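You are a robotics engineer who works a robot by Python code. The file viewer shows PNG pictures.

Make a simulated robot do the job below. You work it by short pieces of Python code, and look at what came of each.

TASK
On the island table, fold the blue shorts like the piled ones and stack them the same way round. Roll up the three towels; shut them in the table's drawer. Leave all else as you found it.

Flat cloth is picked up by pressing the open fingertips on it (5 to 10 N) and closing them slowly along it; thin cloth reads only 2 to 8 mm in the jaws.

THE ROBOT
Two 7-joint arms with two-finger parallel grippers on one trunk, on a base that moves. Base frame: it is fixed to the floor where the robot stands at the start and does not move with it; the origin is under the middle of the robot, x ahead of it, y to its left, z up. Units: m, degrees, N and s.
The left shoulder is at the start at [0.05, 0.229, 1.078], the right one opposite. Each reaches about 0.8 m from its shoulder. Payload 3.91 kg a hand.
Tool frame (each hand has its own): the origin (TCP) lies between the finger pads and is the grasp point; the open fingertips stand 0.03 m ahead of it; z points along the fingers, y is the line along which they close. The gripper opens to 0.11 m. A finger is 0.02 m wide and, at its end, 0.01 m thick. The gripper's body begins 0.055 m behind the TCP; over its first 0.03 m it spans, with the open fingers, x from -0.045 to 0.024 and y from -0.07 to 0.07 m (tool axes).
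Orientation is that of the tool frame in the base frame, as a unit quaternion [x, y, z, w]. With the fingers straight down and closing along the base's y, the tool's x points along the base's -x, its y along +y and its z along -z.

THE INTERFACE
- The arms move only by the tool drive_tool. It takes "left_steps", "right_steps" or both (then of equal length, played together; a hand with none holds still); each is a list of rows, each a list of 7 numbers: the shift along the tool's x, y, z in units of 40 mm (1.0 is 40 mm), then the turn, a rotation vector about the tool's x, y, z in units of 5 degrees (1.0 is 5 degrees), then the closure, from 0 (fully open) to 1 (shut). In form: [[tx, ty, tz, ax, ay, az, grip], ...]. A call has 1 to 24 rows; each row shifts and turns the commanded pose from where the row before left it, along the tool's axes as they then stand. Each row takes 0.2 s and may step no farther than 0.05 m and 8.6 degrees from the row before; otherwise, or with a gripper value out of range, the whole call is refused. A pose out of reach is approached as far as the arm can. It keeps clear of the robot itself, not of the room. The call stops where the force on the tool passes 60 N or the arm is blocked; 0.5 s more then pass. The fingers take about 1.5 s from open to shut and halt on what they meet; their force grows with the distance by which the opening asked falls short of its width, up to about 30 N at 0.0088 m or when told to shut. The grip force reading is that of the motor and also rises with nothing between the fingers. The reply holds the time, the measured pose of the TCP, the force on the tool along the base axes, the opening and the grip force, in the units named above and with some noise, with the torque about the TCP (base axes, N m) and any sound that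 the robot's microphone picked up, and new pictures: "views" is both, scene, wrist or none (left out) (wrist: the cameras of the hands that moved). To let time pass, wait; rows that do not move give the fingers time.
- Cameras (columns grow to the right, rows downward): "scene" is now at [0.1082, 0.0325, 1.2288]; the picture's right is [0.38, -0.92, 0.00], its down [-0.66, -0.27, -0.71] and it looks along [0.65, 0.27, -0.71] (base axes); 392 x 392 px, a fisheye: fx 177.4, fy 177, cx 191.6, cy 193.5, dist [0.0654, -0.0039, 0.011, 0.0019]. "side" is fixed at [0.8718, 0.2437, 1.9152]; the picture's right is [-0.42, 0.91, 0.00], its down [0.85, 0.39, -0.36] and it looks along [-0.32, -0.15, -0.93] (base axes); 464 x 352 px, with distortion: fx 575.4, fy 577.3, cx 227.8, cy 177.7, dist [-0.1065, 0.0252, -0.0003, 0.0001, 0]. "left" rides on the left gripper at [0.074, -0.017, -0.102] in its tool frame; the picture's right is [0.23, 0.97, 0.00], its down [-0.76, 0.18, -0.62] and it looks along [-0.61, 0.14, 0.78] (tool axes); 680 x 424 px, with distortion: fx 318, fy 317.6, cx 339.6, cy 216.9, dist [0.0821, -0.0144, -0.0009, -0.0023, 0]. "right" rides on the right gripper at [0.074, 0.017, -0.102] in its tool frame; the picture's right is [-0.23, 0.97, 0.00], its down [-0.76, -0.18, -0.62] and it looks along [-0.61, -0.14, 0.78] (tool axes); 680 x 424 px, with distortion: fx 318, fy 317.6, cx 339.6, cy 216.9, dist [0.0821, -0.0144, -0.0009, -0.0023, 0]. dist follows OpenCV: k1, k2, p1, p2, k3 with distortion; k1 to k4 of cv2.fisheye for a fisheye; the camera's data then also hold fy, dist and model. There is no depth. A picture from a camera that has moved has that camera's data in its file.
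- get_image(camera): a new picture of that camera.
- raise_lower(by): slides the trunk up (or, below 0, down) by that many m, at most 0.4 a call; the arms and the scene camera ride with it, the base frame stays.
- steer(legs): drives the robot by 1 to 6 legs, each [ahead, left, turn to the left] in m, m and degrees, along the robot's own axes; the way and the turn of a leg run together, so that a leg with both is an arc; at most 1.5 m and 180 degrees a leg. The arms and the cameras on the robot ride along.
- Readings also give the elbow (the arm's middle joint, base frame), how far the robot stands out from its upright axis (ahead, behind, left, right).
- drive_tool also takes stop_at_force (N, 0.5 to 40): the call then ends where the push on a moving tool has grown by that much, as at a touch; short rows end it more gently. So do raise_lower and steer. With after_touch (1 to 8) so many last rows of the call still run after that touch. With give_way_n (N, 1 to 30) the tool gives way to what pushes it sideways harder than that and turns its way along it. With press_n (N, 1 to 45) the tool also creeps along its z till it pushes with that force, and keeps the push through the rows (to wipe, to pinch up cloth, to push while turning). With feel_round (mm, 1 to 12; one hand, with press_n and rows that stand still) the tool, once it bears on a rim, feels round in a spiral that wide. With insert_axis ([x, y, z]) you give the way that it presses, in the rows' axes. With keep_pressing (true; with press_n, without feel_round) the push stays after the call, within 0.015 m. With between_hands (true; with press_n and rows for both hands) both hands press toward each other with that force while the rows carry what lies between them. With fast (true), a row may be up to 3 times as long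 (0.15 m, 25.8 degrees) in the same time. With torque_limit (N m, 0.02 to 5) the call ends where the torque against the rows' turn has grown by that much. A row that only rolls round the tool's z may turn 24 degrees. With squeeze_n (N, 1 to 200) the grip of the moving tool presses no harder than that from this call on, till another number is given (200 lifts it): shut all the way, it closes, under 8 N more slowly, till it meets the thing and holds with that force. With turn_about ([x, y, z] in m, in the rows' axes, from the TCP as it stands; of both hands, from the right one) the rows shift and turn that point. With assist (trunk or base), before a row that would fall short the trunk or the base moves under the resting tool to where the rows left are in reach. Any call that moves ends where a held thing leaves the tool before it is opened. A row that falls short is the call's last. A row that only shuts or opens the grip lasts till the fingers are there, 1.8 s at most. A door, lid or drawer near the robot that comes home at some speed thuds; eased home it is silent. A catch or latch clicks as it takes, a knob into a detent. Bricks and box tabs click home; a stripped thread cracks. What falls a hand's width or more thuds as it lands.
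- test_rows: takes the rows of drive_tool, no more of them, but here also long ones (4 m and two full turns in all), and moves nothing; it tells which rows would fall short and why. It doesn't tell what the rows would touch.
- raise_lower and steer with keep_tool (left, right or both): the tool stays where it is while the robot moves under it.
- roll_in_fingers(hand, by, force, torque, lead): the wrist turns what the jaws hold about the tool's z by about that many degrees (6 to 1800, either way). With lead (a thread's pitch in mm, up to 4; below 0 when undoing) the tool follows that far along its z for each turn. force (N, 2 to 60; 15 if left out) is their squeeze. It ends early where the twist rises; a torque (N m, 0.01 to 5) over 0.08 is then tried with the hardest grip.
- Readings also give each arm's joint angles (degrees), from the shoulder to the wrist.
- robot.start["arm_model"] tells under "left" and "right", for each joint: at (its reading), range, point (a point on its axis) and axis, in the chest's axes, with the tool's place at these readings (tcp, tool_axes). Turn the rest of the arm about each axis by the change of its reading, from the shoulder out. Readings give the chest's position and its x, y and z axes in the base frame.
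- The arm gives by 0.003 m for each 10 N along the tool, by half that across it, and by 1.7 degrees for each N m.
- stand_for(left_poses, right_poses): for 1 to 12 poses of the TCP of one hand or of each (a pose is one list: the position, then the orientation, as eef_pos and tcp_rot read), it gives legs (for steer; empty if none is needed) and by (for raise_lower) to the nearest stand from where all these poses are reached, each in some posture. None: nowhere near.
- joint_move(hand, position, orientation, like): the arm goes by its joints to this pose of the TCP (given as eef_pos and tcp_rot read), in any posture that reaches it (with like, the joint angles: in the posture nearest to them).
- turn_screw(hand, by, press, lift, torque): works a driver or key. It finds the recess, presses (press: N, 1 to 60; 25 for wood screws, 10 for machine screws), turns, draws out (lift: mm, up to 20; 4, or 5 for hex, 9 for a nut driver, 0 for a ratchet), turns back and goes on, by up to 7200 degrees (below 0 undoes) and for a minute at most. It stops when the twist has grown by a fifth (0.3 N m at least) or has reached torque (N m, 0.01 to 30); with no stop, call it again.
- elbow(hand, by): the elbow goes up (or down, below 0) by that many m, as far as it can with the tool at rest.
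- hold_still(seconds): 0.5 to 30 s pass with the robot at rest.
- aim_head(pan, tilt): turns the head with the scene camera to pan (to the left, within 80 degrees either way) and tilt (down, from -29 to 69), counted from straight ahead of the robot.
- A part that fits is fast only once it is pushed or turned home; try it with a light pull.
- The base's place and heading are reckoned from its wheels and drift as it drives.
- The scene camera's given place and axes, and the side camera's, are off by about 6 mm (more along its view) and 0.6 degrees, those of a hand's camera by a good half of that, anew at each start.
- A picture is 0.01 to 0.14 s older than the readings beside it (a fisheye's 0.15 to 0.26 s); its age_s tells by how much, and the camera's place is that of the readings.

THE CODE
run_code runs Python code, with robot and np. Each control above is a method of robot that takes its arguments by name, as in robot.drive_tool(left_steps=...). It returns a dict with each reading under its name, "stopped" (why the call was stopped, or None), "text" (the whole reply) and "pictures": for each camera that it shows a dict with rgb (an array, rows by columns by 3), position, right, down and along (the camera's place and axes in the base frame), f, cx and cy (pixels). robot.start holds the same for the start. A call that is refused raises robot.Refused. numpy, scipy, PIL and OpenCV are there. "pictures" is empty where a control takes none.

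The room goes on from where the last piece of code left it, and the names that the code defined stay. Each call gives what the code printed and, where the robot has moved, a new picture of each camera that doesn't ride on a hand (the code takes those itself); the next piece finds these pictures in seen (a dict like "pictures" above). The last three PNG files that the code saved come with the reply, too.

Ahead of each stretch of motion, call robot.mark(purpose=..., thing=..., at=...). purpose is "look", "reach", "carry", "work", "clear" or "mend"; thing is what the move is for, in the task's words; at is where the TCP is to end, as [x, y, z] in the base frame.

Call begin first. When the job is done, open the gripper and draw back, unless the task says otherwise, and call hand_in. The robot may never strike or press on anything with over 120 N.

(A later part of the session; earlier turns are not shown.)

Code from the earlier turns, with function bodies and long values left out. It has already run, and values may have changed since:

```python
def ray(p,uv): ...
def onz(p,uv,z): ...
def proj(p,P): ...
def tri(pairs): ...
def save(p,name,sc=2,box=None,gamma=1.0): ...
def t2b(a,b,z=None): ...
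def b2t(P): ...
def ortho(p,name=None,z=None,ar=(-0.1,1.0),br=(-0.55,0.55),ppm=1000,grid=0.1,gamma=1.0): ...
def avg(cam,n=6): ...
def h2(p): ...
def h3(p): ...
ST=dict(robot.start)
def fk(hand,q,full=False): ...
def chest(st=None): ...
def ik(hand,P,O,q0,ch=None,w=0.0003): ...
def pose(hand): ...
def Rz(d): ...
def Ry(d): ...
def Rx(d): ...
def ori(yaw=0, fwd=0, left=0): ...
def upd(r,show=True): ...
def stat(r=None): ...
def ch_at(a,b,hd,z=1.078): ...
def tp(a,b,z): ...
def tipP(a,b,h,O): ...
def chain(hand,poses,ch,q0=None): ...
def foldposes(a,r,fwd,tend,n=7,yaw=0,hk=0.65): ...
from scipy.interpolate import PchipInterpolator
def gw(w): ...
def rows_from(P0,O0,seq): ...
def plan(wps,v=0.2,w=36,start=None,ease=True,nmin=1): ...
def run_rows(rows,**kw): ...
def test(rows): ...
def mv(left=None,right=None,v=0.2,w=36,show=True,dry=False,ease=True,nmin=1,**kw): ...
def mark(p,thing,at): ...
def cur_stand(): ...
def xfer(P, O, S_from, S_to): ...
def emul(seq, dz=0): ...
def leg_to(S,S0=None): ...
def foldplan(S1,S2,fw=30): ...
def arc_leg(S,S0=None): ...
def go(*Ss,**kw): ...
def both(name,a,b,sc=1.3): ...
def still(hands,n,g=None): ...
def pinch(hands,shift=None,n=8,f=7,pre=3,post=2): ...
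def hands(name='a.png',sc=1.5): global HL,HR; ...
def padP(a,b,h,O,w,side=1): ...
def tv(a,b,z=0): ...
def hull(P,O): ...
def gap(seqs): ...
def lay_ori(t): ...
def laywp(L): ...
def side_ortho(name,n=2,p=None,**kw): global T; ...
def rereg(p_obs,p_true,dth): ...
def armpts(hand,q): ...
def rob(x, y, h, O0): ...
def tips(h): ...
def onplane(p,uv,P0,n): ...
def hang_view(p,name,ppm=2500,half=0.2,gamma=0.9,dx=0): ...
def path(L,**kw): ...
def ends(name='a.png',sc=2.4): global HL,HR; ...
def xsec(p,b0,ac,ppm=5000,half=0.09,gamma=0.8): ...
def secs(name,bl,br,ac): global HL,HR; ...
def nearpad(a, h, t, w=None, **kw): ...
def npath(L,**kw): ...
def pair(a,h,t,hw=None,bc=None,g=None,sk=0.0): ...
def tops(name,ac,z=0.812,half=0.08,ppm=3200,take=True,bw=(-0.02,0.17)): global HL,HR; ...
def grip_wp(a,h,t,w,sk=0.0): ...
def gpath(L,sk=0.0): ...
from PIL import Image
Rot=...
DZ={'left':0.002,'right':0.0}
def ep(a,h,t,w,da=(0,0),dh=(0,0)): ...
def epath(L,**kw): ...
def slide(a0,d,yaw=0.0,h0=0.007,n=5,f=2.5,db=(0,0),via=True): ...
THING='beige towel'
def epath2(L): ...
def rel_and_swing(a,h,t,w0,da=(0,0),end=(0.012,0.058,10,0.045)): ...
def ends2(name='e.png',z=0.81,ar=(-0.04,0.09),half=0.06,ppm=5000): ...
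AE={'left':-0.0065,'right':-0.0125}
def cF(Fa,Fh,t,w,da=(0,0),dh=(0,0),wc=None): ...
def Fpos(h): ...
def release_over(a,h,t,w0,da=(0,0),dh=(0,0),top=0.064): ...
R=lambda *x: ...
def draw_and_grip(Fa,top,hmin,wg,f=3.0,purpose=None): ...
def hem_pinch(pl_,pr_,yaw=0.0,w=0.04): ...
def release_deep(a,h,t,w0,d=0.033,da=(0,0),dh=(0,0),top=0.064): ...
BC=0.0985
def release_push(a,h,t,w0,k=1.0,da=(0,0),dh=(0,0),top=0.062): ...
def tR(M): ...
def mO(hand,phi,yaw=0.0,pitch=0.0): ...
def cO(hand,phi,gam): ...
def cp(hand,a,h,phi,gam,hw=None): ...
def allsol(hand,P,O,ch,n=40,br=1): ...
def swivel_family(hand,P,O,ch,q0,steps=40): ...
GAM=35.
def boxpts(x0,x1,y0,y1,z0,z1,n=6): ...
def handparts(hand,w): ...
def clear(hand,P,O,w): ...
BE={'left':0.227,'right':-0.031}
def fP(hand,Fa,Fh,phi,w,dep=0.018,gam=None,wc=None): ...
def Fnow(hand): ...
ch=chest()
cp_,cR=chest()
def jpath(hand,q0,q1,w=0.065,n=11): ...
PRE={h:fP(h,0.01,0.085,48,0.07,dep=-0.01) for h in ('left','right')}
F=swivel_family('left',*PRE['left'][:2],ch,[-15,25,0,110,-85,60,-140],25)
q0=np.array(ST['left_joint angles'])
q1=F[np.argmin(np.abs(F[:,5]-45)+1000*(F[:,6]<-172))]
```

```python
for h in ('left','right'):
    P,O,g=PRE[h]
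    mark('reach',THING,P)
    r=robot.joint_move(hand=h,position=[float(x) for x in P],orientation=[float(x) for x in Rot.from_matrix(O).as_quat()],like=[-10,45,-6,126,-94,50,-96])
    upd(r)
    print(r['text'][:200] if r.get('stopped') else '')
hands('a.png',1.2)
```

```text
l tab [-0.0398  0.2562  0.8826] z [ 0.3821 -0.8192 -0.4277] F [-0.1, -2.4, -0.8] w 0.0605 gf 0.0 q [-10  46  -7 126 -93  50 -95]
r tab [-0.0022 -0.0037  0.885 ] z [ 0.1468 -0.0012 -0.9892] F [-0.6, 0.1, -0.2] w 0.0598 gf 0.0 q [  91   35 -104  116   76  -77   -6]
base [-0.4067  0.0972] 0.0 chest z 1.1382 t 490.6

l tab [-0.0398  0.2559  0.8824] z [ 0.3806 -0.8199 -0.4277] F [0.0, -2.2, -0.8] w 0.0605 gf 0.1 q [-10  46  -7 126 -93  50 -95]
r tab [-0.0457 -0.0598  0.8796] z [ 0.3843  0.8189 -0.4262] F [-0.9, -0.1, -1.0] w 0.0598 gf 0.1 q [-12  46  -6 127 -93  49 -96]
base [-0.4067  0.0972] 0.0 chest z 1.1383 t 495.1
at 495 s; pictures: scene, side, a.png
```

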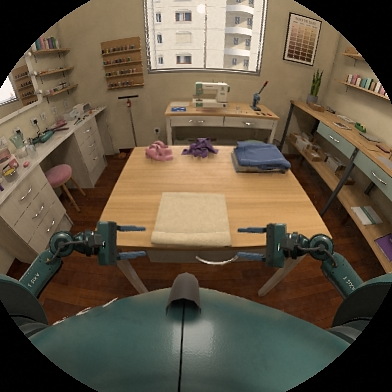

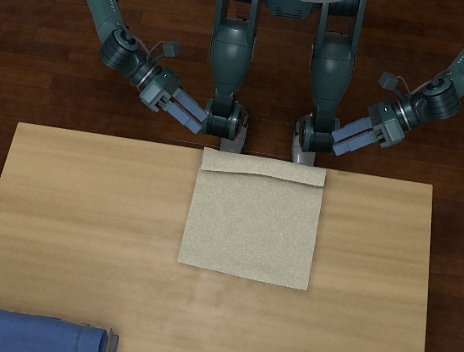

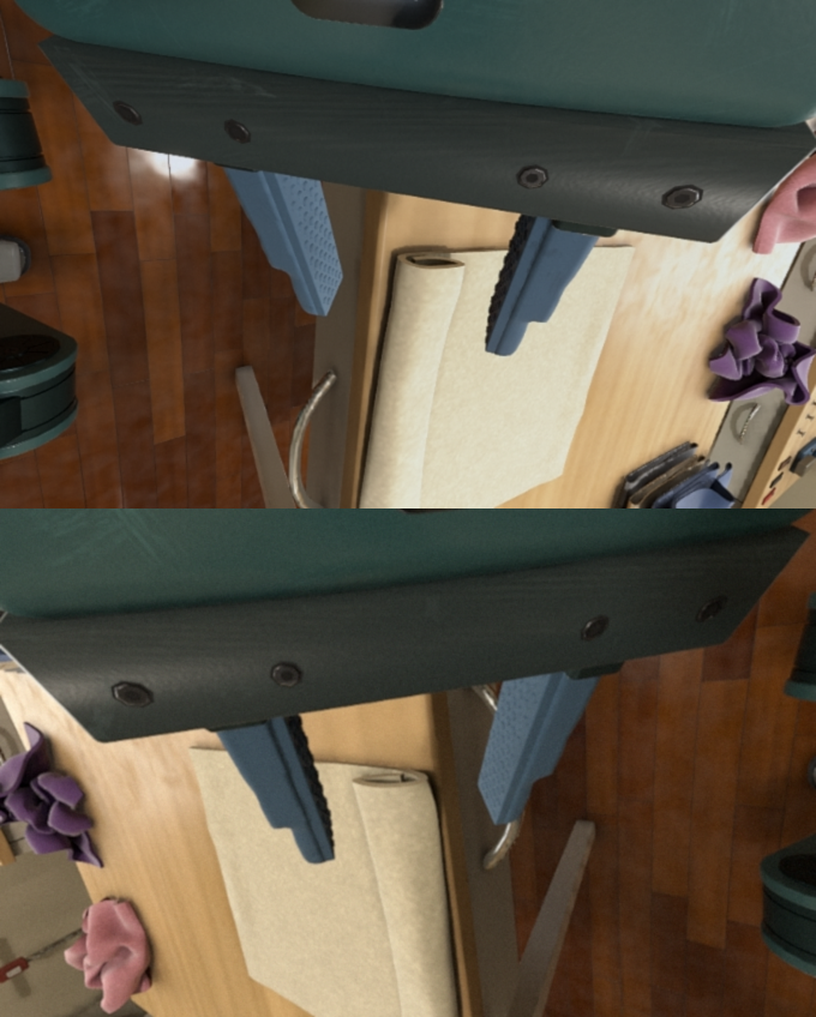

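```python
ends2('e.png',z=0.80,ar=(-0.04,0.09))
def stroke(phis,As,Hs,hw=None,gam=None):
    W={}
    for hd in ('left','right'):
        s=1 if hd=='left' else -1
        W[hd]=[]
        for ph,a,h in zip(phis,As,Hs):
            O=cO(hd,ph,GAM if gam is None else gam)
            b=BE[hd]-s*0.0237 if hw is None else BC+s*hw
            W[hd].append((tipP(AE[hd]+a,b,h+DZ[hd],O),O,1.0))
    return W
KP=[28,50,90,140,200,270,330,370,400,420]
KA=[-0.01,-0.005,0.01,0.02,0.04,0.07,0.10,0.10,0.075,0.05]
KH=[0.004,0.03,0.07,0.12,0.18,0.225,0.19,0.12,0.06,0.04]
phis=np.r_[np.arange(50,400,20),400,410,420]
W=stroke(phis,PchipInterpolator(KP,KA)(phis),PchipInterpolator(KP,KH)(phis))
print([min(clear('left',P,O,0.01).values()) for P,O,g in W['left']])
rows={h:rows_from(*pose(h),[fP(h,0.035,0.011,48,0.07),fP(h,0.001,0.013,28,0.011)]+W[h]) for h in W}
print(len(rows['left']),test(rows)['text'])
```

```text
[0.018, 0.0386, 0.0618, 0.0772, 0.0741, 0.0756, 0.0847, 0.0877, 0.0555, 0.0328, 0.0276, 0.0374, 0.0282, 0.0345, 0.0698, 0.076, 0.0531, 0.0225, 0.014, 0.0124, 0.0216]
23 every row is in reach
at 495 s; pictures: scene, side, e.png
```

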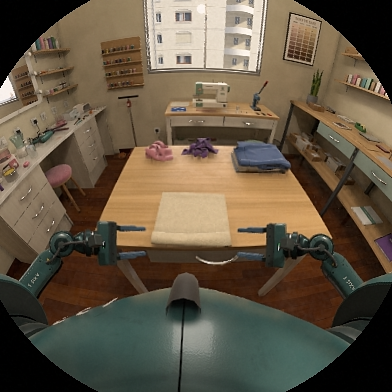

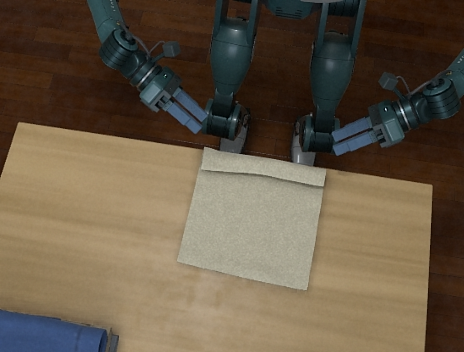

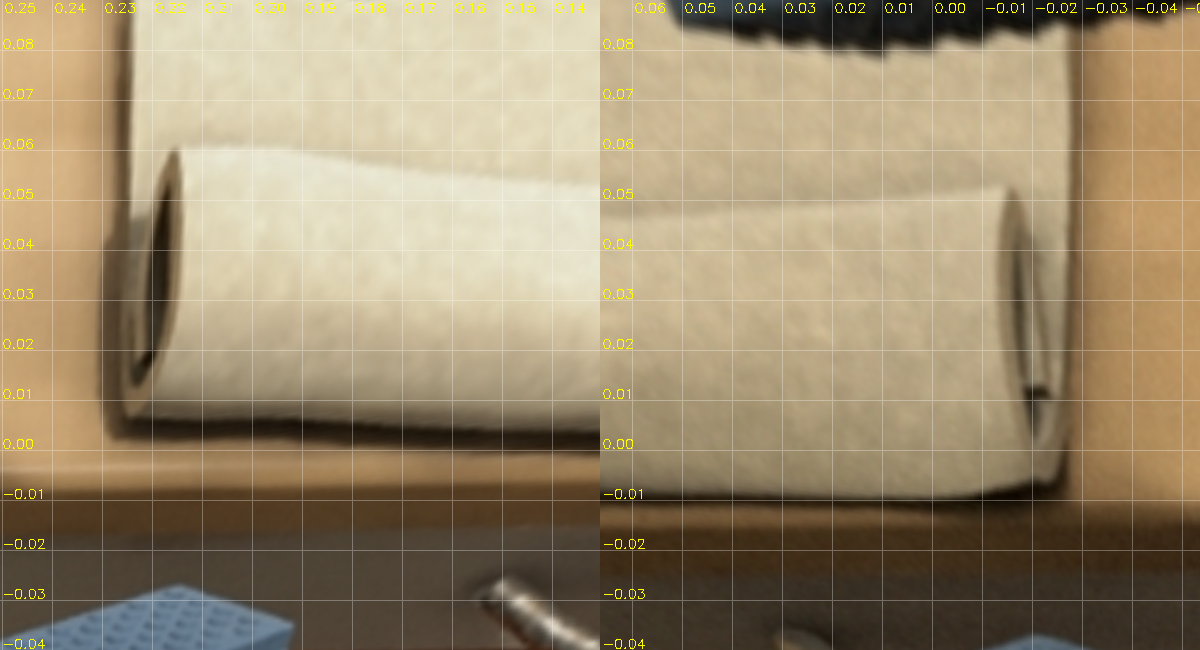

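```python
BE={'left':0.2265,'right':-0.029}
for end in (440,460,480,500,520):
    KP=[28,50,90,140,200,270,330,370,end-30,end]
    KA=[-0.01,-0.005,0.01,0.02,0.04,0.07,0.10,0.10,0.075,0.05]
    KH=[0.004,0.03,0.07,0.12,0.18,0.225,0.19,0.13,0.07,0.04]
    phis=np.r_[np.linspace(50,360,10),np.linspace(375,end,12)]
    W=stroke(phis,PchipInterpolator(KP,KA)(phis),PchipInterpolator(KP,KH)(phis))
    rows={h:rows_from(*pose(h),[fP(h,0.035,0.011,48,0.07),fP(h,0.001,0.013,28,0.011)]+W[h]) for h in W}
    print(end,np.round(phis[-12:]),test(rows)['text'][:600])
```

```text
440 [375. 381. 387. 393. 399. 405. 410. 416. 422. 428. 434. 440.] left hand would fall short: row 21, 22, 23, 24 (row 21: joint 3, 7 at its end (1 is at the shoulder); short by 0.002 m and 3.0 degrees; another posture of the arm reaches the last pose; with assist the robot looks for a place from which the rows are in reach)
right hand would fall short: row 21, 22, 23, 24 (row 21: joint 3, 7 at its end (1 is at the shoulder); short by 0.002 m and 3.0 degrees; another posture of the arm reaches the last pose; with assist the robot looks for a place from which the rows are in reach)
460 [375. 383. 390. 398. 406. 414. 421. 429. 437. 445. 452. 460.] left hand would fall short: row 19, 20, 21, 22, 23, 24 (row 19: joint 3, 7 at its end (1 is at the shoulder); short by 0.004 m and 6.0 degrees; another posture of the arm reaches the last pose; with assist the robot looks for a place from which the rows are in reach)
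right hand would fall short: row 19, 20, 21, 22, 23, 24 (row 19: joint 3, 7 at its end (1 is at the shoulder); short by 0.004 m and 5.0 degrees; another posture of the arm reaches the last pose; with assist the robot looks for a place from which the rows are in reach)
480 [375. 385. 394. 404. 413. 423. 432. 442. 451. 461. 470. 480.] left hand would fall short: row 18, 19, 20, 21, 22, 23, 24 (row 18: joint 3, 7 at its end (1 is at the shoulder); short by 0.004 m and 9.0 degrees; another posture of the arm reaches the last pose; with assist the robot looks for a place from which the rows are in reach)
right hand would fall short: row 18, 19, 20, 21, 22, 23, 24 (row 18: joint 3, 7 at its end (1 is at the shoulder); short by 0.003 m and 9.0 degrees; another posture of the arm reaches the last pose; with assist the robot looks for a place from which the rows are in reach)
500 [375. 386. 398. 409. 420. 432. 443. 455. 466. 477. 489. 500.] left hand would fall short: row 17, 18, 19, 20, 21, 22, 23, 24 (row 17: joint 3, 7 at its end (1 is at the shoulder); short by 0.002 m and 7.0 degrees; another posture of the arm reaches the last pose; with assist the robot looks for a place from which the rows are in reach)
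right hand would fall short: row 17, 18, 19, 20, 21, 22, 23, 24 (row 17: joint 3, 7 at its end (1 is at the shoulder); short by 0.002 m and 7.0 degrees; another posture of the arm reaches the last pose; with assist the robot looks for a place from which the rows are in reach)
520 [375. 388. 401. 415. 428. 441. 454. 467. 480. 494. 507. 520.] left hand would fall short: row 17, 18, 19, 20, 21, 22, 23, 24 (row 17: joint 3, 7 at its end (1 is at the shoulder); short by 0.003 m and 15.0 degrees; another posture of the arm reaches the last pose; with assist the robot looks for a place from which the rows are in reach)
right hand would fall short: row 17, 18, 19, 20, 21, 22, 23, 24 (row 17: joint 3, 7 at its end (1 is at the shoulder); short by 0.003 m and 15.0 degrees; another posture of the arm reaches the last pose; with assist the robot looks for a place from which the rows are in reach)
at 495 s; pictures: scene, side
```

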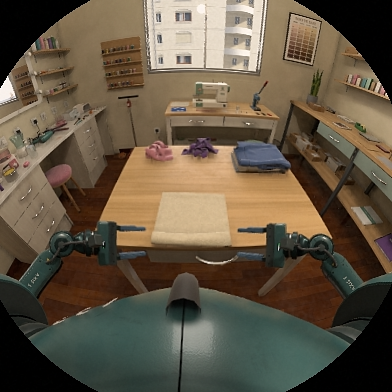

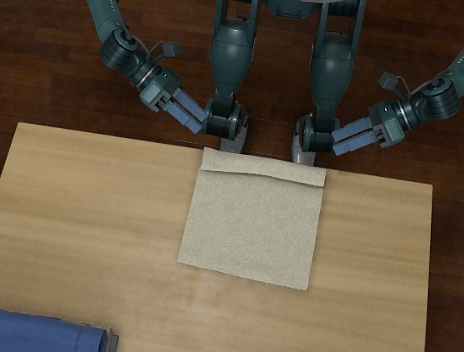

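```python
HS=('left','right')
def m_touch(Fa,top=0.018,lo=0.003,phi=52,w=0.066,f=3.0):
    FA=dict(zip(HS,Fa))
    W={h:[fP(h,FA[h]-0.006,top+0.028,phi,w,dep=0.012),fP(h,FA[h],top+0.004,phi,w)] for h in HS}
    print([clear(h,*fP(h,FA[h],lo+0.005,phi,w)[:2],w) for h in HS])
    mark('reach',THING,W['left'][-1][0])
    mv(**W,v=0.09,show=False)
    f0={h:np.array(ST[h+'_contact_force']) for h in HS}
    tgt={h:[fP(h,FA[h],lo,phi,w)] for h in HS}
    r=mv(**tgt,v=0.02,ease=False,stop_at_force=f,show=False)
    print(r['stopped'])
    if r['stopped']:
        for h in HS:
            if ST[h+'_contact_force'][2]-f0[h][2]<0.9 and h not in r['stopped']:
                r2=mv(**{h:tgt[h]},v=0.02,ease=False,stop_at_force=f-0.5,show=False); print(r2['stopped'])
    for h in HS: print(h,'F',np.round(Fnow(h),4),'df',np.array(ST[h+'_contact_force'])-f0[h])
m_touch((0.0375,0.0305))
stat()
hands('a.png',1.5)
```

```text
[{'up': 0.008, 'low': 0.0145, 'body': 0.0042, 'back': 0.0165, 'cam': 0.0955}, {'up': 0.008, 'low': 0.0215, 'body': 0.0076, 'back': 0.0208, 'cam': 0.0998}]
stopped in row 5 (right hand): the force on the tool changed by as much as was asked; the commanded pose now lies on the row's line, as far along as the tool got
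None
left F [0.038  0.0178 0.0045] df [ 0.2 -0.4  2.4]
right F [0.0306 0.0175 0.0088] df [0.  0.1 2.5]
l tab [-0.0104  0.2275  0.806 ] z [ 0.3553 -0.8173 -0.4536] F [-0.3, -2.7, 1.6] w 0.0666 gf 0.9 q [  -2   38  -19  111  -97   49 -101]
r tab [-0.0233 -0.0303  0.8085] z [ 0.356   0.8185 -0.4509] F [-0.6, -0.3, 1.8] w 0.0653 gf 0.7 q [  -5   39  -18  114  -98   48 -100]
base [-0.4067  0.0972] 0.0 chest z 1.1384 t 499.1
at 499 s; pictures: scene, side, a.png
```

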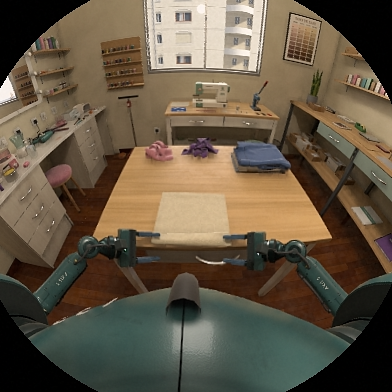

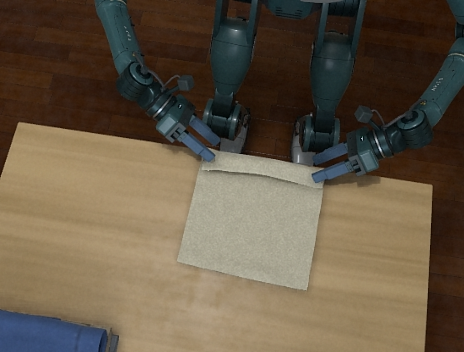

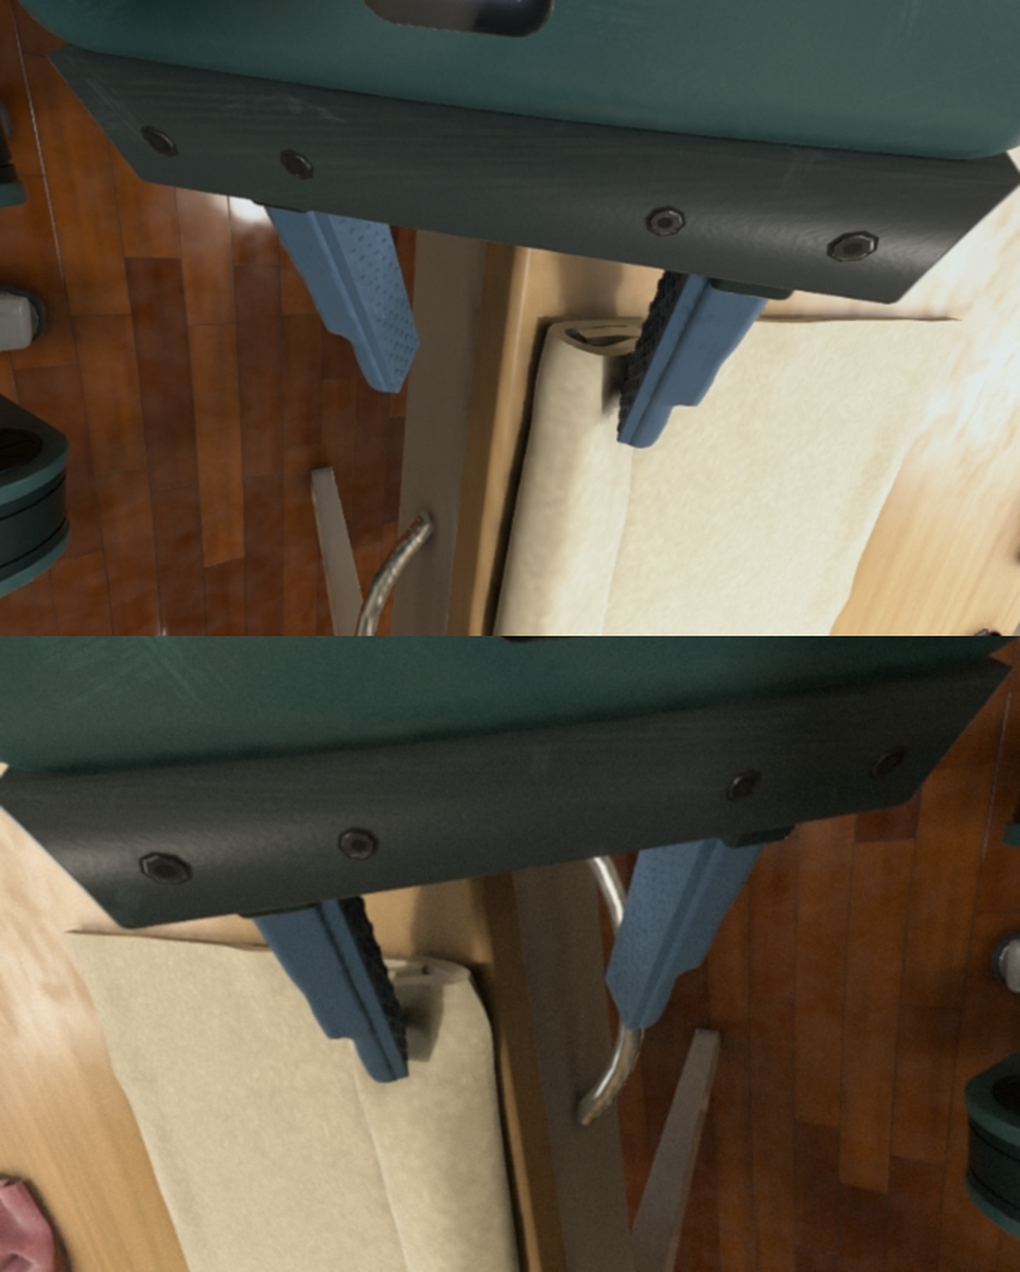

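```python
def m_draw(w=0.066,wg=0.011):
    F0={h:Fnow(h) for h in HS}
    mark('work',THING,fP('left',0.001,0.011,28,wg)[0])
    mv(**{h:[fP(h,F0[h][0]-0.004,F0[h][2]-0.0008,52,w),fP(h,0.005,F0[h][2]-0.001,46,w)] for h in HS},v=0.05,nmin=4,show=False)
    print('drawn',ST['left_contact_force'],ST['right_contact_force'],[np.round(Fnow(h),4) for h in HS])
    return F0
def m_clamp(F0,w=0.066,wg=0.011):
    n=5;W={h:[] for h in HS}
    for h in HS:
        for i in range(1,n+1):
            k=i/n; wi=w+(wg-w)*k
            W[h].append(fP(h,0.005-0.003*k,F0[h][2]+0.003*k,46-18*min(1,k*1.2),wi,wc=wi+0.005*(i<n)))
        W[h].append(W[h][-1][:2]+(1.0,))
    run_rows({h:rows_from(*pose(h),W[h]) for h in HS}); stat()
F0=m_draw()
hands('a.png',1.5)
```

```text
drawn [0.3, -2.0, 1.4] [0.2, 0.3, 1.8] [array([0.0051, 0.0183, 0.0042]), array([0.0049, 0.0176, 0.0082])]
at 500 s; pictures: scene, side, a.png
```

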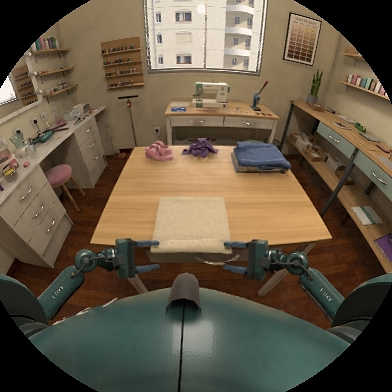

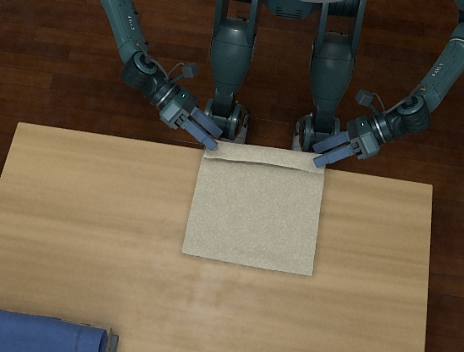

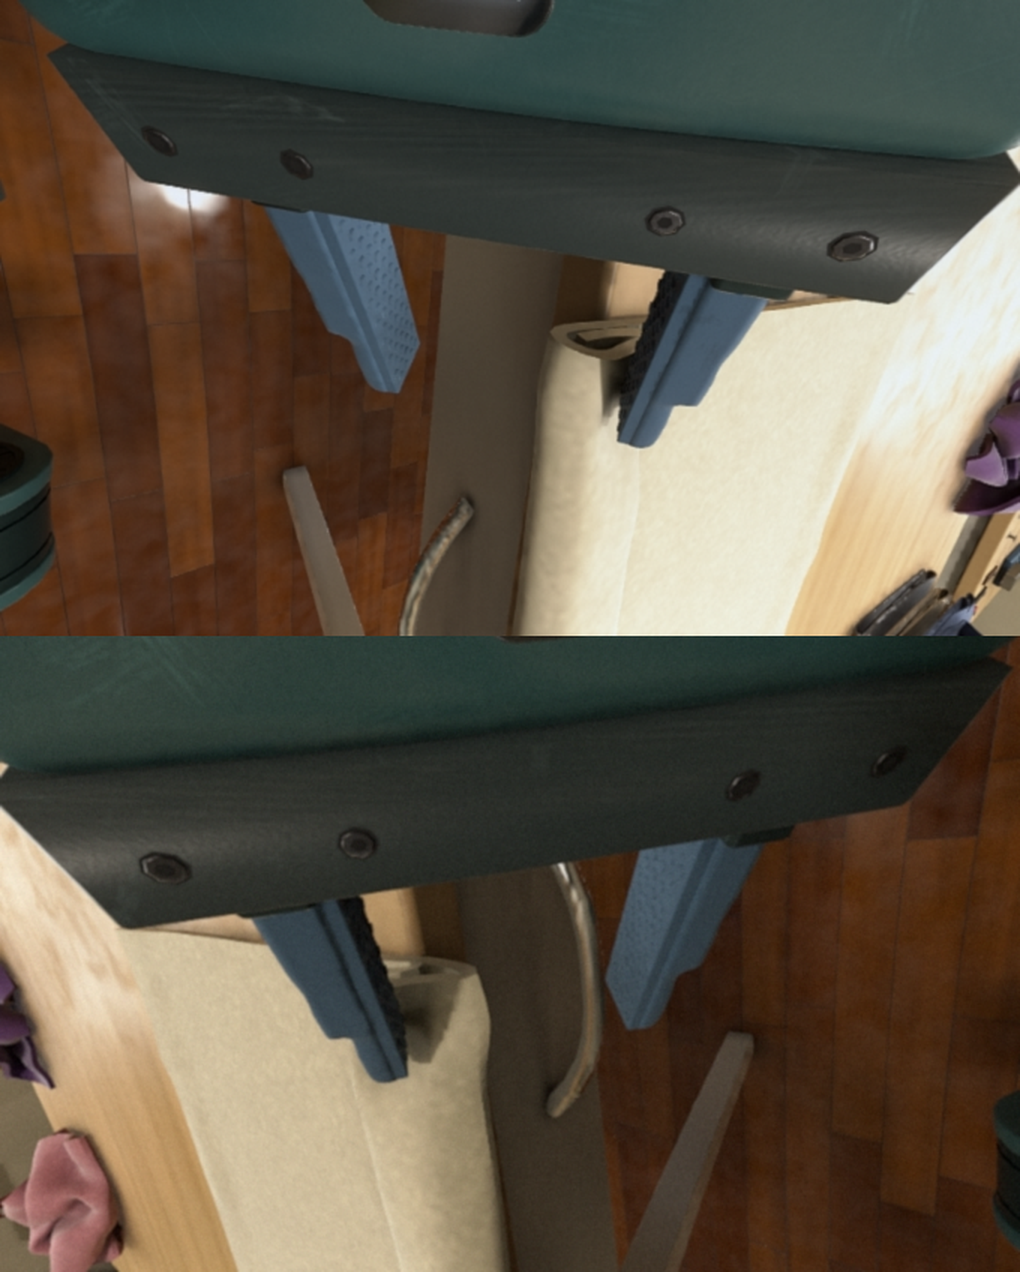

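```python
m_clamp(F0)
print([np.round(Fnow(h),4) for h in HS])
hands('a.png',1.5)
```

```text
l tab [-0.0302  0.2278  0.8153] z [ 0.5057 -0.8199 -0.2685] F [0.7, -2.4, 1.7] w 0.0083 gf 29.9 q [ -14   35  -14  115  -88   37 -135]
r tab [-0.0352 -0.0292  0.8183] z [ 0.503   0.8212 -0.2694] F [-0.9, 0.4, 1.4] w 0.0083 gf 19.3 q [ -16   35  -14  116  -89   36 -133]
base [-0.4067  0.0972] 0.0 chest z 1.1384 t 502.9
[array([0.0007, 0.0176, 0.0051]), array([0.0015, 0.0187, 0.01  ])]
at 503 s; pictures: scene, side, a.png
```

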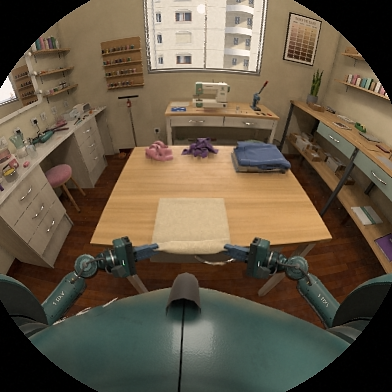

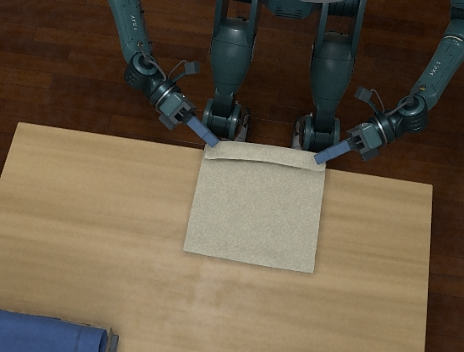

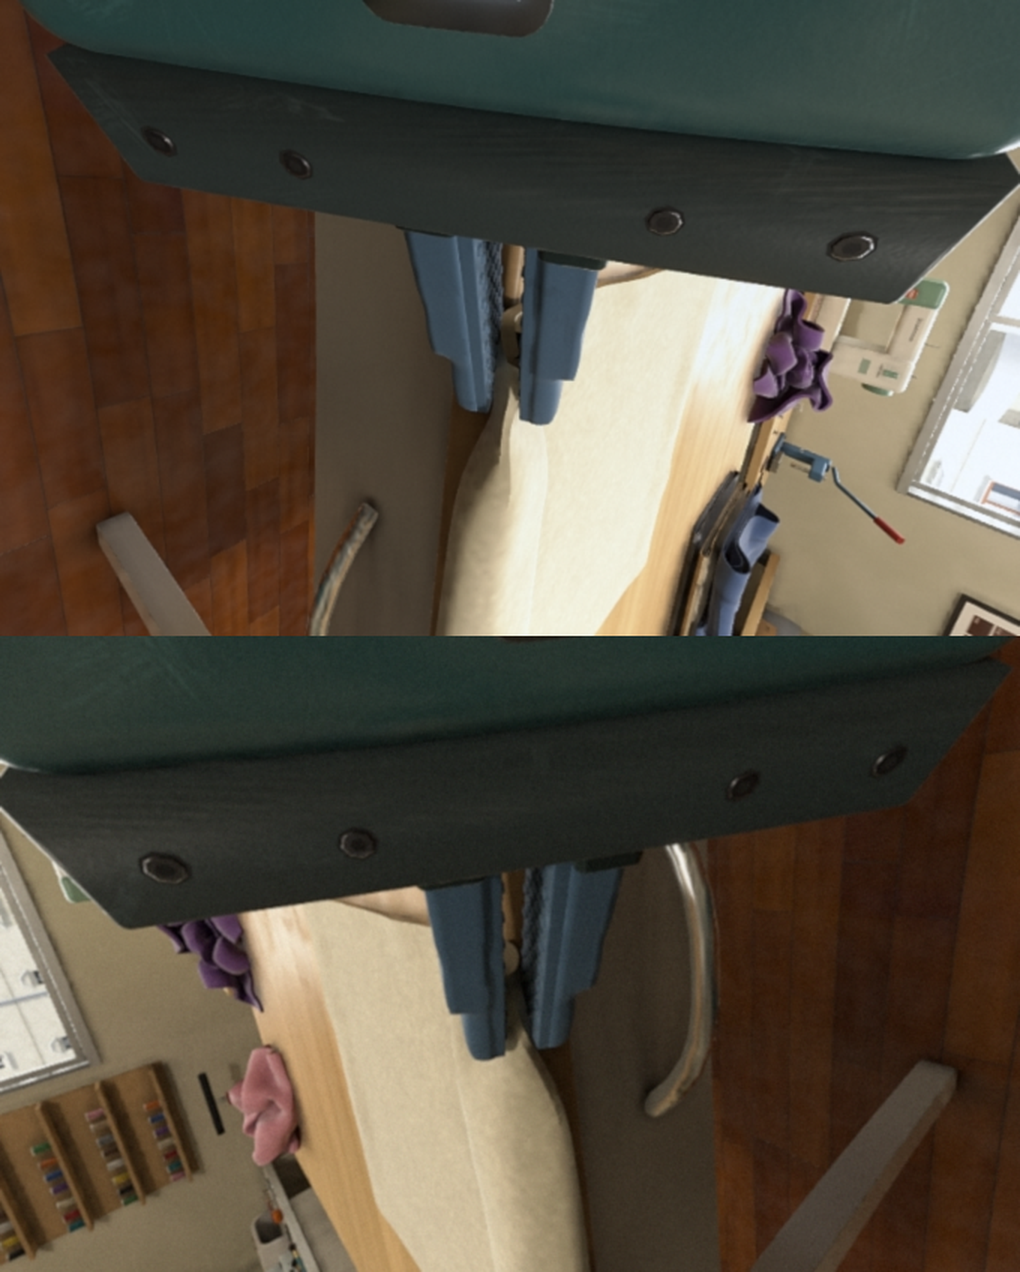

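```python
def tipnow(h):
    P,O=pose(h); t=b2t(P+0.03*O[:,2]); return np.array([t[0]-AE[h],t[1],t[2]-0.8-DZ[h]])
TB={h:tipnow(h)[1]+(0.0015 if h=='left' else -0.0015) for h in HS}
DM={'left':-0.003,'right':0.0}
print([tipnow(h) for h in HS])
KP=[28,50,90,140,180,220,270,320,360,385,400,414]
KA=[-0.008,-0.005,0.005,0.015,0.025,0.04,0.06,0.09,0.105,0.095,0.078,0.052]
KH=[0.003,0.025,0.05,0.085,0.125,0.19,0.22,0.195,0.125,0.08,0.056,0.036]
fA=PchipInterpolator(KP,KA);fH=PchipInterpolator(KP,KH)
def wp(h,ph,a=None,hh=None,g=1.0,db=0.0,pitch=0.0):
    s=1 if h=='left' else -1
    O=cO(h,ph,GAM)
    if pitch: O=Rot.from_rotvec(tv(1,0,0)*np.radians(pitch)*s).as_matrix()@O
    return (tipP(AE[h]+(fA(ph) if a is None else a),TB[h]+s*db,(fH(ph) if hh is None else hh)+DZ[h]+DM[h],O),O,g)
def wind(phs,purpose='work',**kw):
    rows={h:rows_from(*pose(h),[wp(h,p) for p in phs]) for h in HS}
    n=len(phs)
    idx=np.unique(np.linspace(0,n-1,min(n,24)).round().astype(int))
    t=test({h:rows_from(*pose(h),[wp(h,phs[i]) for i in idx]) for h in HS})['text']
    if 'every row' not in t: print(t); return
    mark(purpose,THING,wp('left',phs[-1])[0])
    r=run_rows(rows,**kw); stat(r); return r
print([(int(p),min(clear('left',*wp('left',p)[:2],0.009).values())) for p in np.arange(30,415,16)])
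wind(np.r_[31,36,np.arange(43,181,7.5),183])
hands('a.png',1.5)
save(avg('scene',2),'sc.png',5,box=(100,150,300,290))
```

```text
[array([-0.0085,  0.2032,  0.0052]), array([-0.0077, -0.0046,  0.0102])]
[(30, 0.0021), (46, 0.0092), (62, 0.0197), (78, 0.0302), (94, 0.0404), (110, 0.0473), (126, 0.0396), (142, 0.0358), (158, 0.0376), (174, 0.0465), (190, 0.0536), (206, 0.0447), (222, 0.0298), (238, 0.0195), (254, 0.0201), (270, 0.0294), (286, 0.021), (302, 0.0223), (318, 0.0401), (334, 0.0684), (350, 0.0576), (366, 0.0428), (382, 0.0217), (398, 0.0082), (414, 0.008)]
l tab [0.038  0.2281 0.9268] z [-0.5733 -0.8188  0.0293] F [-1.2, -3.8, -0.2] w 0.007 gf 26.2 q [ 46  27 -43  59 -43 108   0]
r tab [ 0.0307 -0.0295  0.9283] z [-0.5744  0.8182  0.0245] F [1.5, -1.1, 0.3] w 0.0061 gf 12.4 q [ 43  26 -38  62 -46 109   3]
base [-0.4067  0.0972] 0.0 chest z 1.1379 t 507.7
  > left joints allow a turn about the tool's z of: [170.0, -190.0]
  > right joints allow a turn about the tool's z of: [190.0, -180.0]
at 508 s; pictures: scene, side, a.png, sc.png
```

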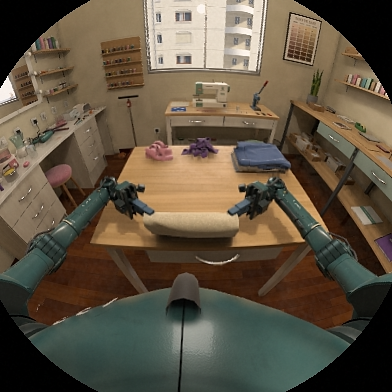

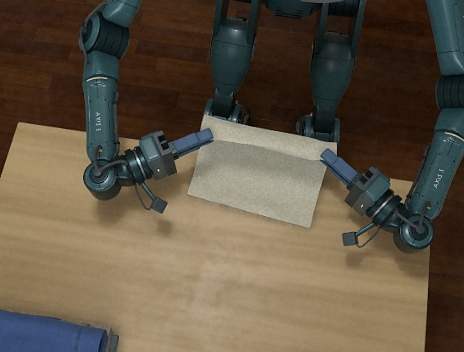

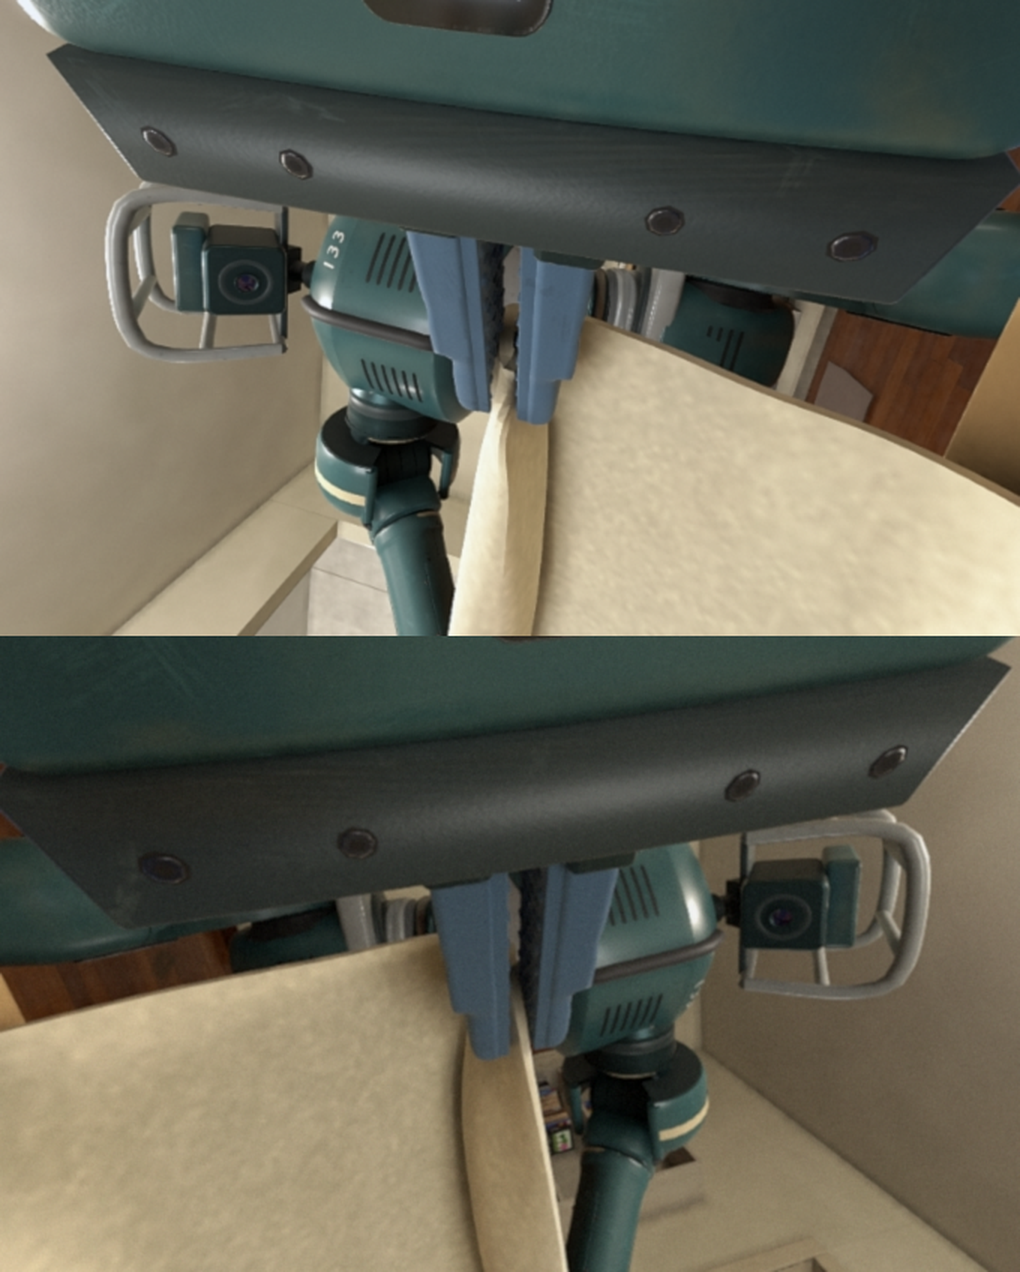

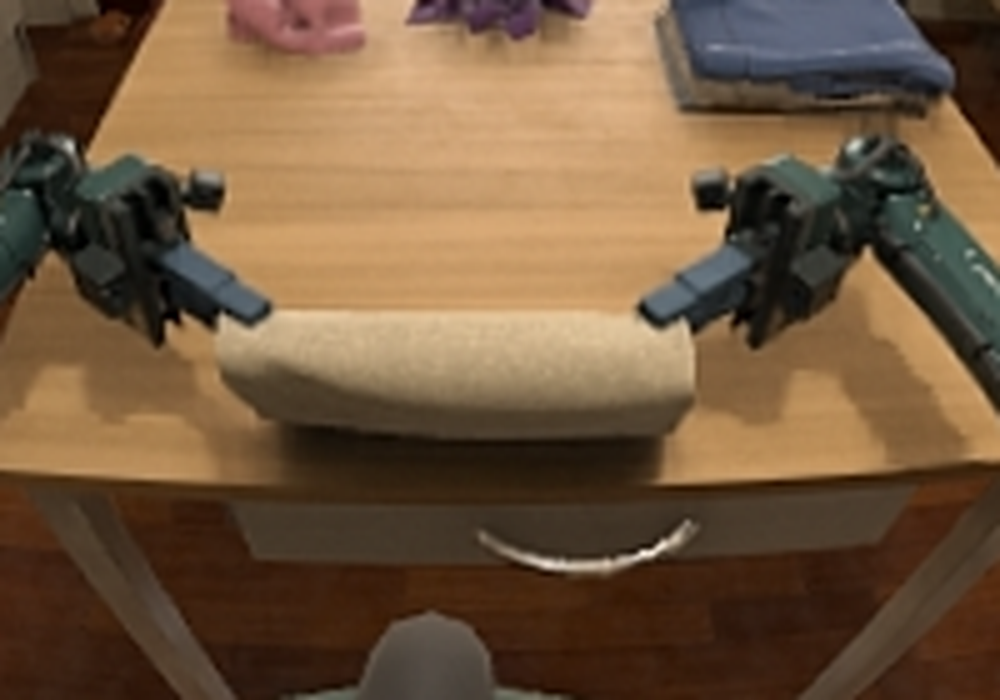

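```python
wind(np.r_[187,np.arange(194,320,7.5),np.arange(320,361,5.5),362])
hands('a.png',1.5)
save(avg('scene',2),'sc.png',5,box=(100,130,300,270))
```

```text
l tab [0.0803 0.2287 0.9206] z [ 0.5742 -0.8185 -0.0176] F [1.3, -4.7, -0.2] w 0.0067 gf 25.3 q [ 38  58 -66 107  22  15 127]
r tab [ 0.0748 -0.0296  0.9209] z [ 0.5725  0.8197 -0.0167] F [-2.5, 3.2, -0.5] w 0.0045 gf 29.8 q [ 34  58 -62 108  19  14 130]
base [-0.4067  0.0972] 0.0 chest z 1.1379 t 514.2
  > left joints allow a turn about the tool's z of: [360.0, -80.0]
  > right joints allow a turn about the tool's z of: [80.0, -360.0]
at 514 s; pictures: scene, side, a.png, sc.png
```

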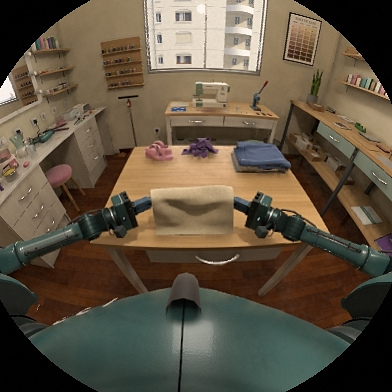

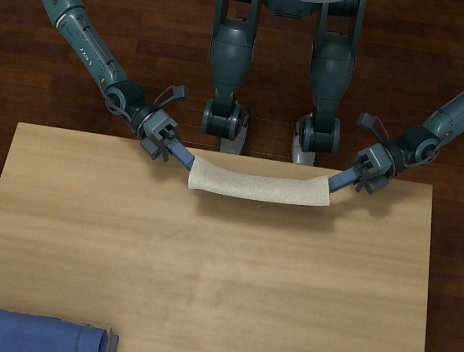

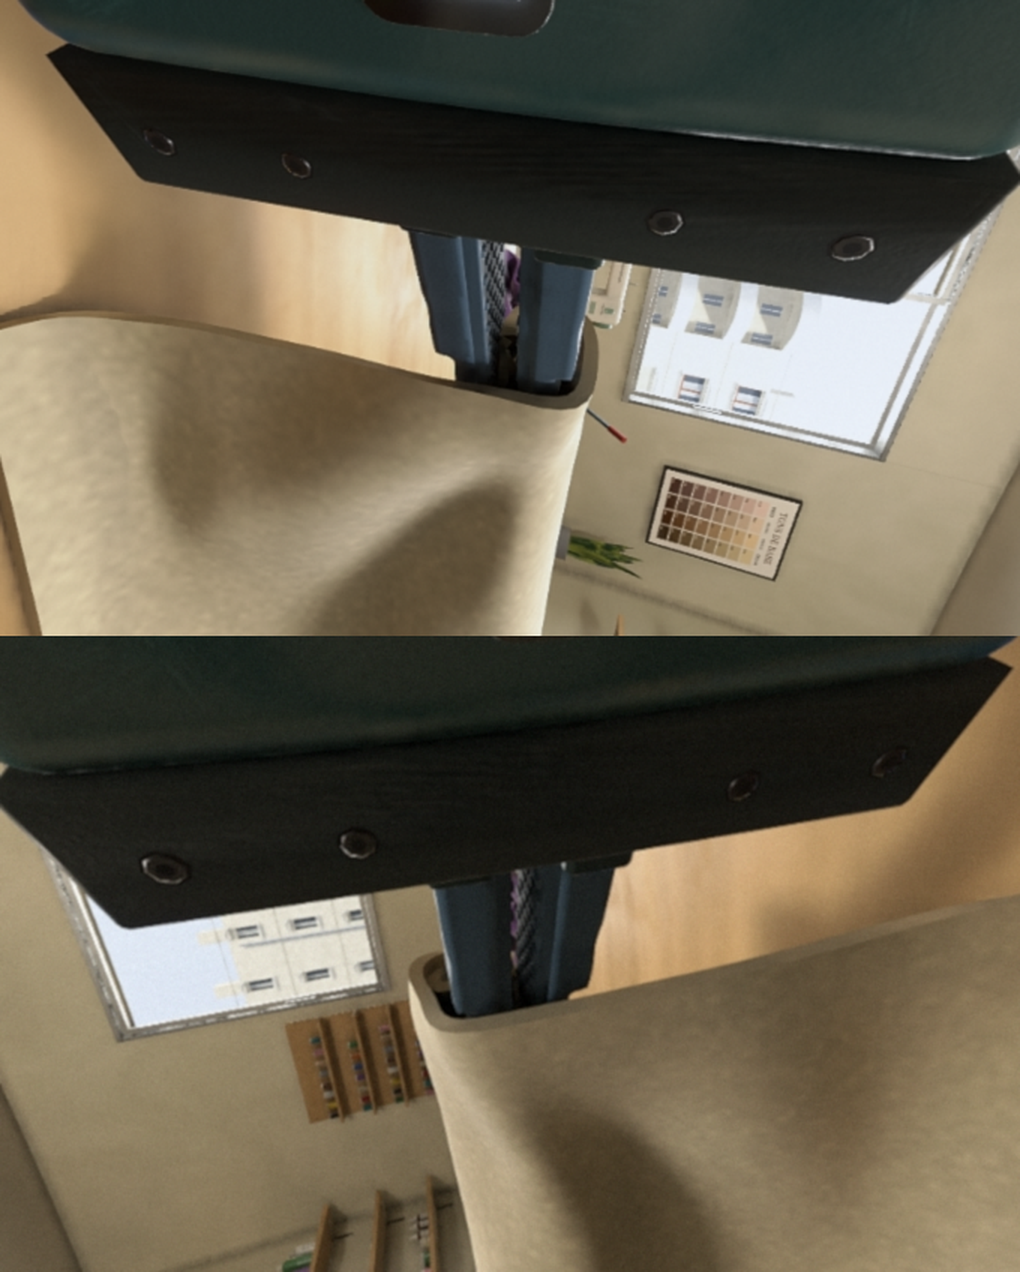

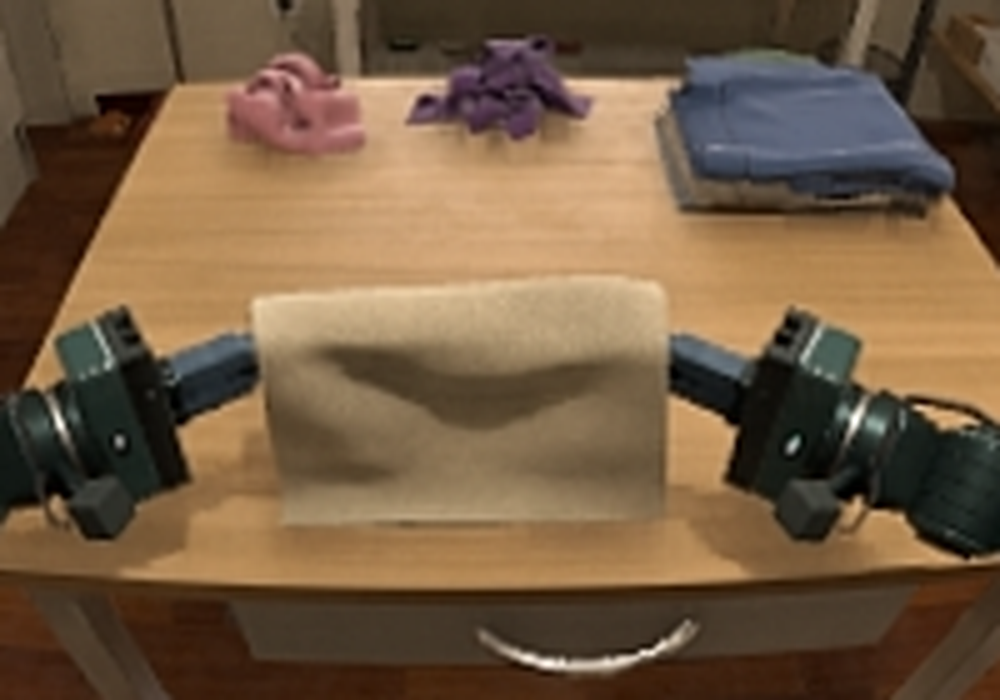

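```python
ch=chest()
for ph,a,hh in ((400,0.12,0.15),(430,0.13,0.14),(460,0.12,0.11),(490,0.08,0.07),(510,0.05,0.06),(530,0.04,0.065),(550,0.04,0.08)):
    P,O,g=wp('left',ph,a,hh)
    F=swivel_family('left',P,O,ch,[40,45,-60,90,120,-max(20,(ph-400)*0.8),ph-400+20],25)
    ok=F[np.abs(F[:,6])<172] if len(F) else F
    print(ph,min(clear('left',P,O,0.009).values()),len(F),len(ok),*( [np.round(ok[0]).astype(int),np.round(ok[-1]).astype(int)] if len(ok) else []))
def wpg(h,ph,a,hh,gam,db=0.0,g=1.0,pitch=0.0):
    s=1 if h=='left' else -1
    O=cO(h,ph,gam)
    if pitch: O=Rot.from_rotvec(tv(1,0,0)*np.radians(pitch)*s).as_matrix()@O
    return (tipP(AE[h]+a,TB[h]+s*db,hh+DZ[h]+DM[h],O),O,g)
for ex in (0,5,10,15):
    K=[362,385,405,430,460,490,515]
    A=PchipInterpolator(K,[0.105,0.11,0.12,0.13,0.12,0.08,0.045]);H=PchipInterpolator(K,[0.125,0.15,0.15,0.14,0.11,0.075,0.06]);G=PchipInterpolator(K,[35,35+ex,35+ex,35+ex/2,35,35,35])
    ph=np.linspace(368,515,24)
    t=test({h:rows_from(*pose(h),[wpg(h,p,A(p),H(p),G(p)) for p in ph]) for h in HS})['text']
    print(ex,t[:330])
```

```text
400 0.101 29 29 [  91   59 -112  107  164  -12   40] [  30  -22   31  107   38 -111   59]
430 0.1242 24 24 [ 100   50 -118   93  158  -34   77] [  36   -6   17   93   48 -114   94]
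460 0.0964 19 19 [  92   41 -113   76  159  -58   98] [  41    6    2   76   65 -113  119]
490 0.0311 15 15 [  82   35 -111   62  163  -77  113] [  42   16  -15   62   88 -112  138]
510 0.0023 12 12 [  73   33 -102   56  162  -88  128] [  42   19  -24   56  102 -112  150]
530 -0.0049 9 9 [  65   29  -92   47  161 -101  144] [  45   19  -34   47  117 -114  161]
550 -0.0068 5 4 [  59   24  -81   38  162 -110  164] [  52   22  -59   38  145 -113  170]
0 left hand would fall short: row 8, 9, 10, 11, 12, 13, 14, 15, 16, 17, 18, 19, 20, 21, 22, 23, 24 (row 8: joint 3, 7 at its end (1 is at the shoulder); short by 0.005 m and 6.0 degrees; another posture of the arm reaches the last pose; with assist the robot looks for a place from which the rows are in reach)
right hand would fall
5 every row is in reach
10 every row is in reach
15 every row is in reach
at 514 s; pictures: scene, side
```

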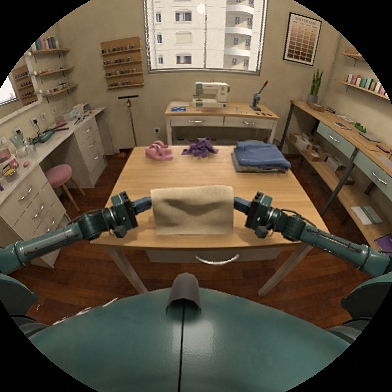

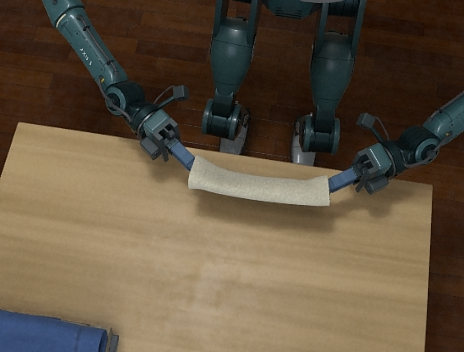

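```python
K2=[362,385,410,435,460,485,505]
fA2=PchipInterpolator(K2,[0.105,0.115,0.135,0.14,0.113,0.08,0.052]);fH2=PchipInterpolator(K2,[0.125,0.142,0.137,0.108,0.073,0.048,0.037])
fG2=PchipInterpolator(K2,[35,44,44,39,35,35,35]);fP2=PchipInterpolator(K2,[0,0,0,0,3,9,13]);fD2=PchipInterpolator(K2,[0,-0.004,-0.004,-0.003,-0.003,-0.004,-0.004])
def wp2(h,p,**kw): return wpg(h,p,fA2(p),fH2(p),fG2(p),db=fD2(p),pitch=fP2(p),**kw)
print([(int(p),min(clear('left',*wp2('left',p)[:2],0.009).values())) for p in np.arange(425,506,10)])
ph=np.linspace(368,505,24)
t=test({h:rows_from(*pose(h),[wp2(h,p) for p in ph]) for h in HS})['text'];print(t)
if 'every row' in t:
    ph=np.r_[364.5,np.arange(369,426,5.5),427]
    mark('work',THING,wp2('left',505)[0])
    r=run_rows({h:rows_from(*pose(h),[wp2(h,p) for p in ph]) for h in HS});stat(r)
    print([tipnow(h) for h in HS])
    hands('a.png',1.5)
    save(avg('scene',2),'sc.png',5,box=(100,130,300,270))
```

```text
[(425, 0.106), (435, 0.0937), (445, 0.0818), (455, 0.0672), (465, 0.053), (475, 0.0407), (485, 0.0299), (495, 0.0167), (505, 0.0062)]
every row is in reach
l tab [0.1254 0.2241 0.9363] z [ 0.2544 -0.7598 -0.5983] F [0.0, -3.6, -0.9] w 0.0064 gf 24.4 q [ 82  51 -94  94 123 -37 100]
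r tab [ 0.1194 -0.0263  0.9382] z [ 0.2632  0.7549 -0.6007] F [0.1, 0.9, -1.4] w 0.0045 gf 30.0 q [ 80  52 -92  97 119 -36 103]
base [-0.4067  0.0972] 0.0 chest z 1.1362 t 517.5
  > left joints allow a turn about the tool's z of: [280.0, -100.0]
  > right joints allow a turn about the tool's z of: [100.0, -280.0]
[array([0.1395, 0.2014, 0.1164]), array([ 0.1398, -0.0036,  0.1202])]
at 518 s; pictures: scene, side, a.png, sc.png
```

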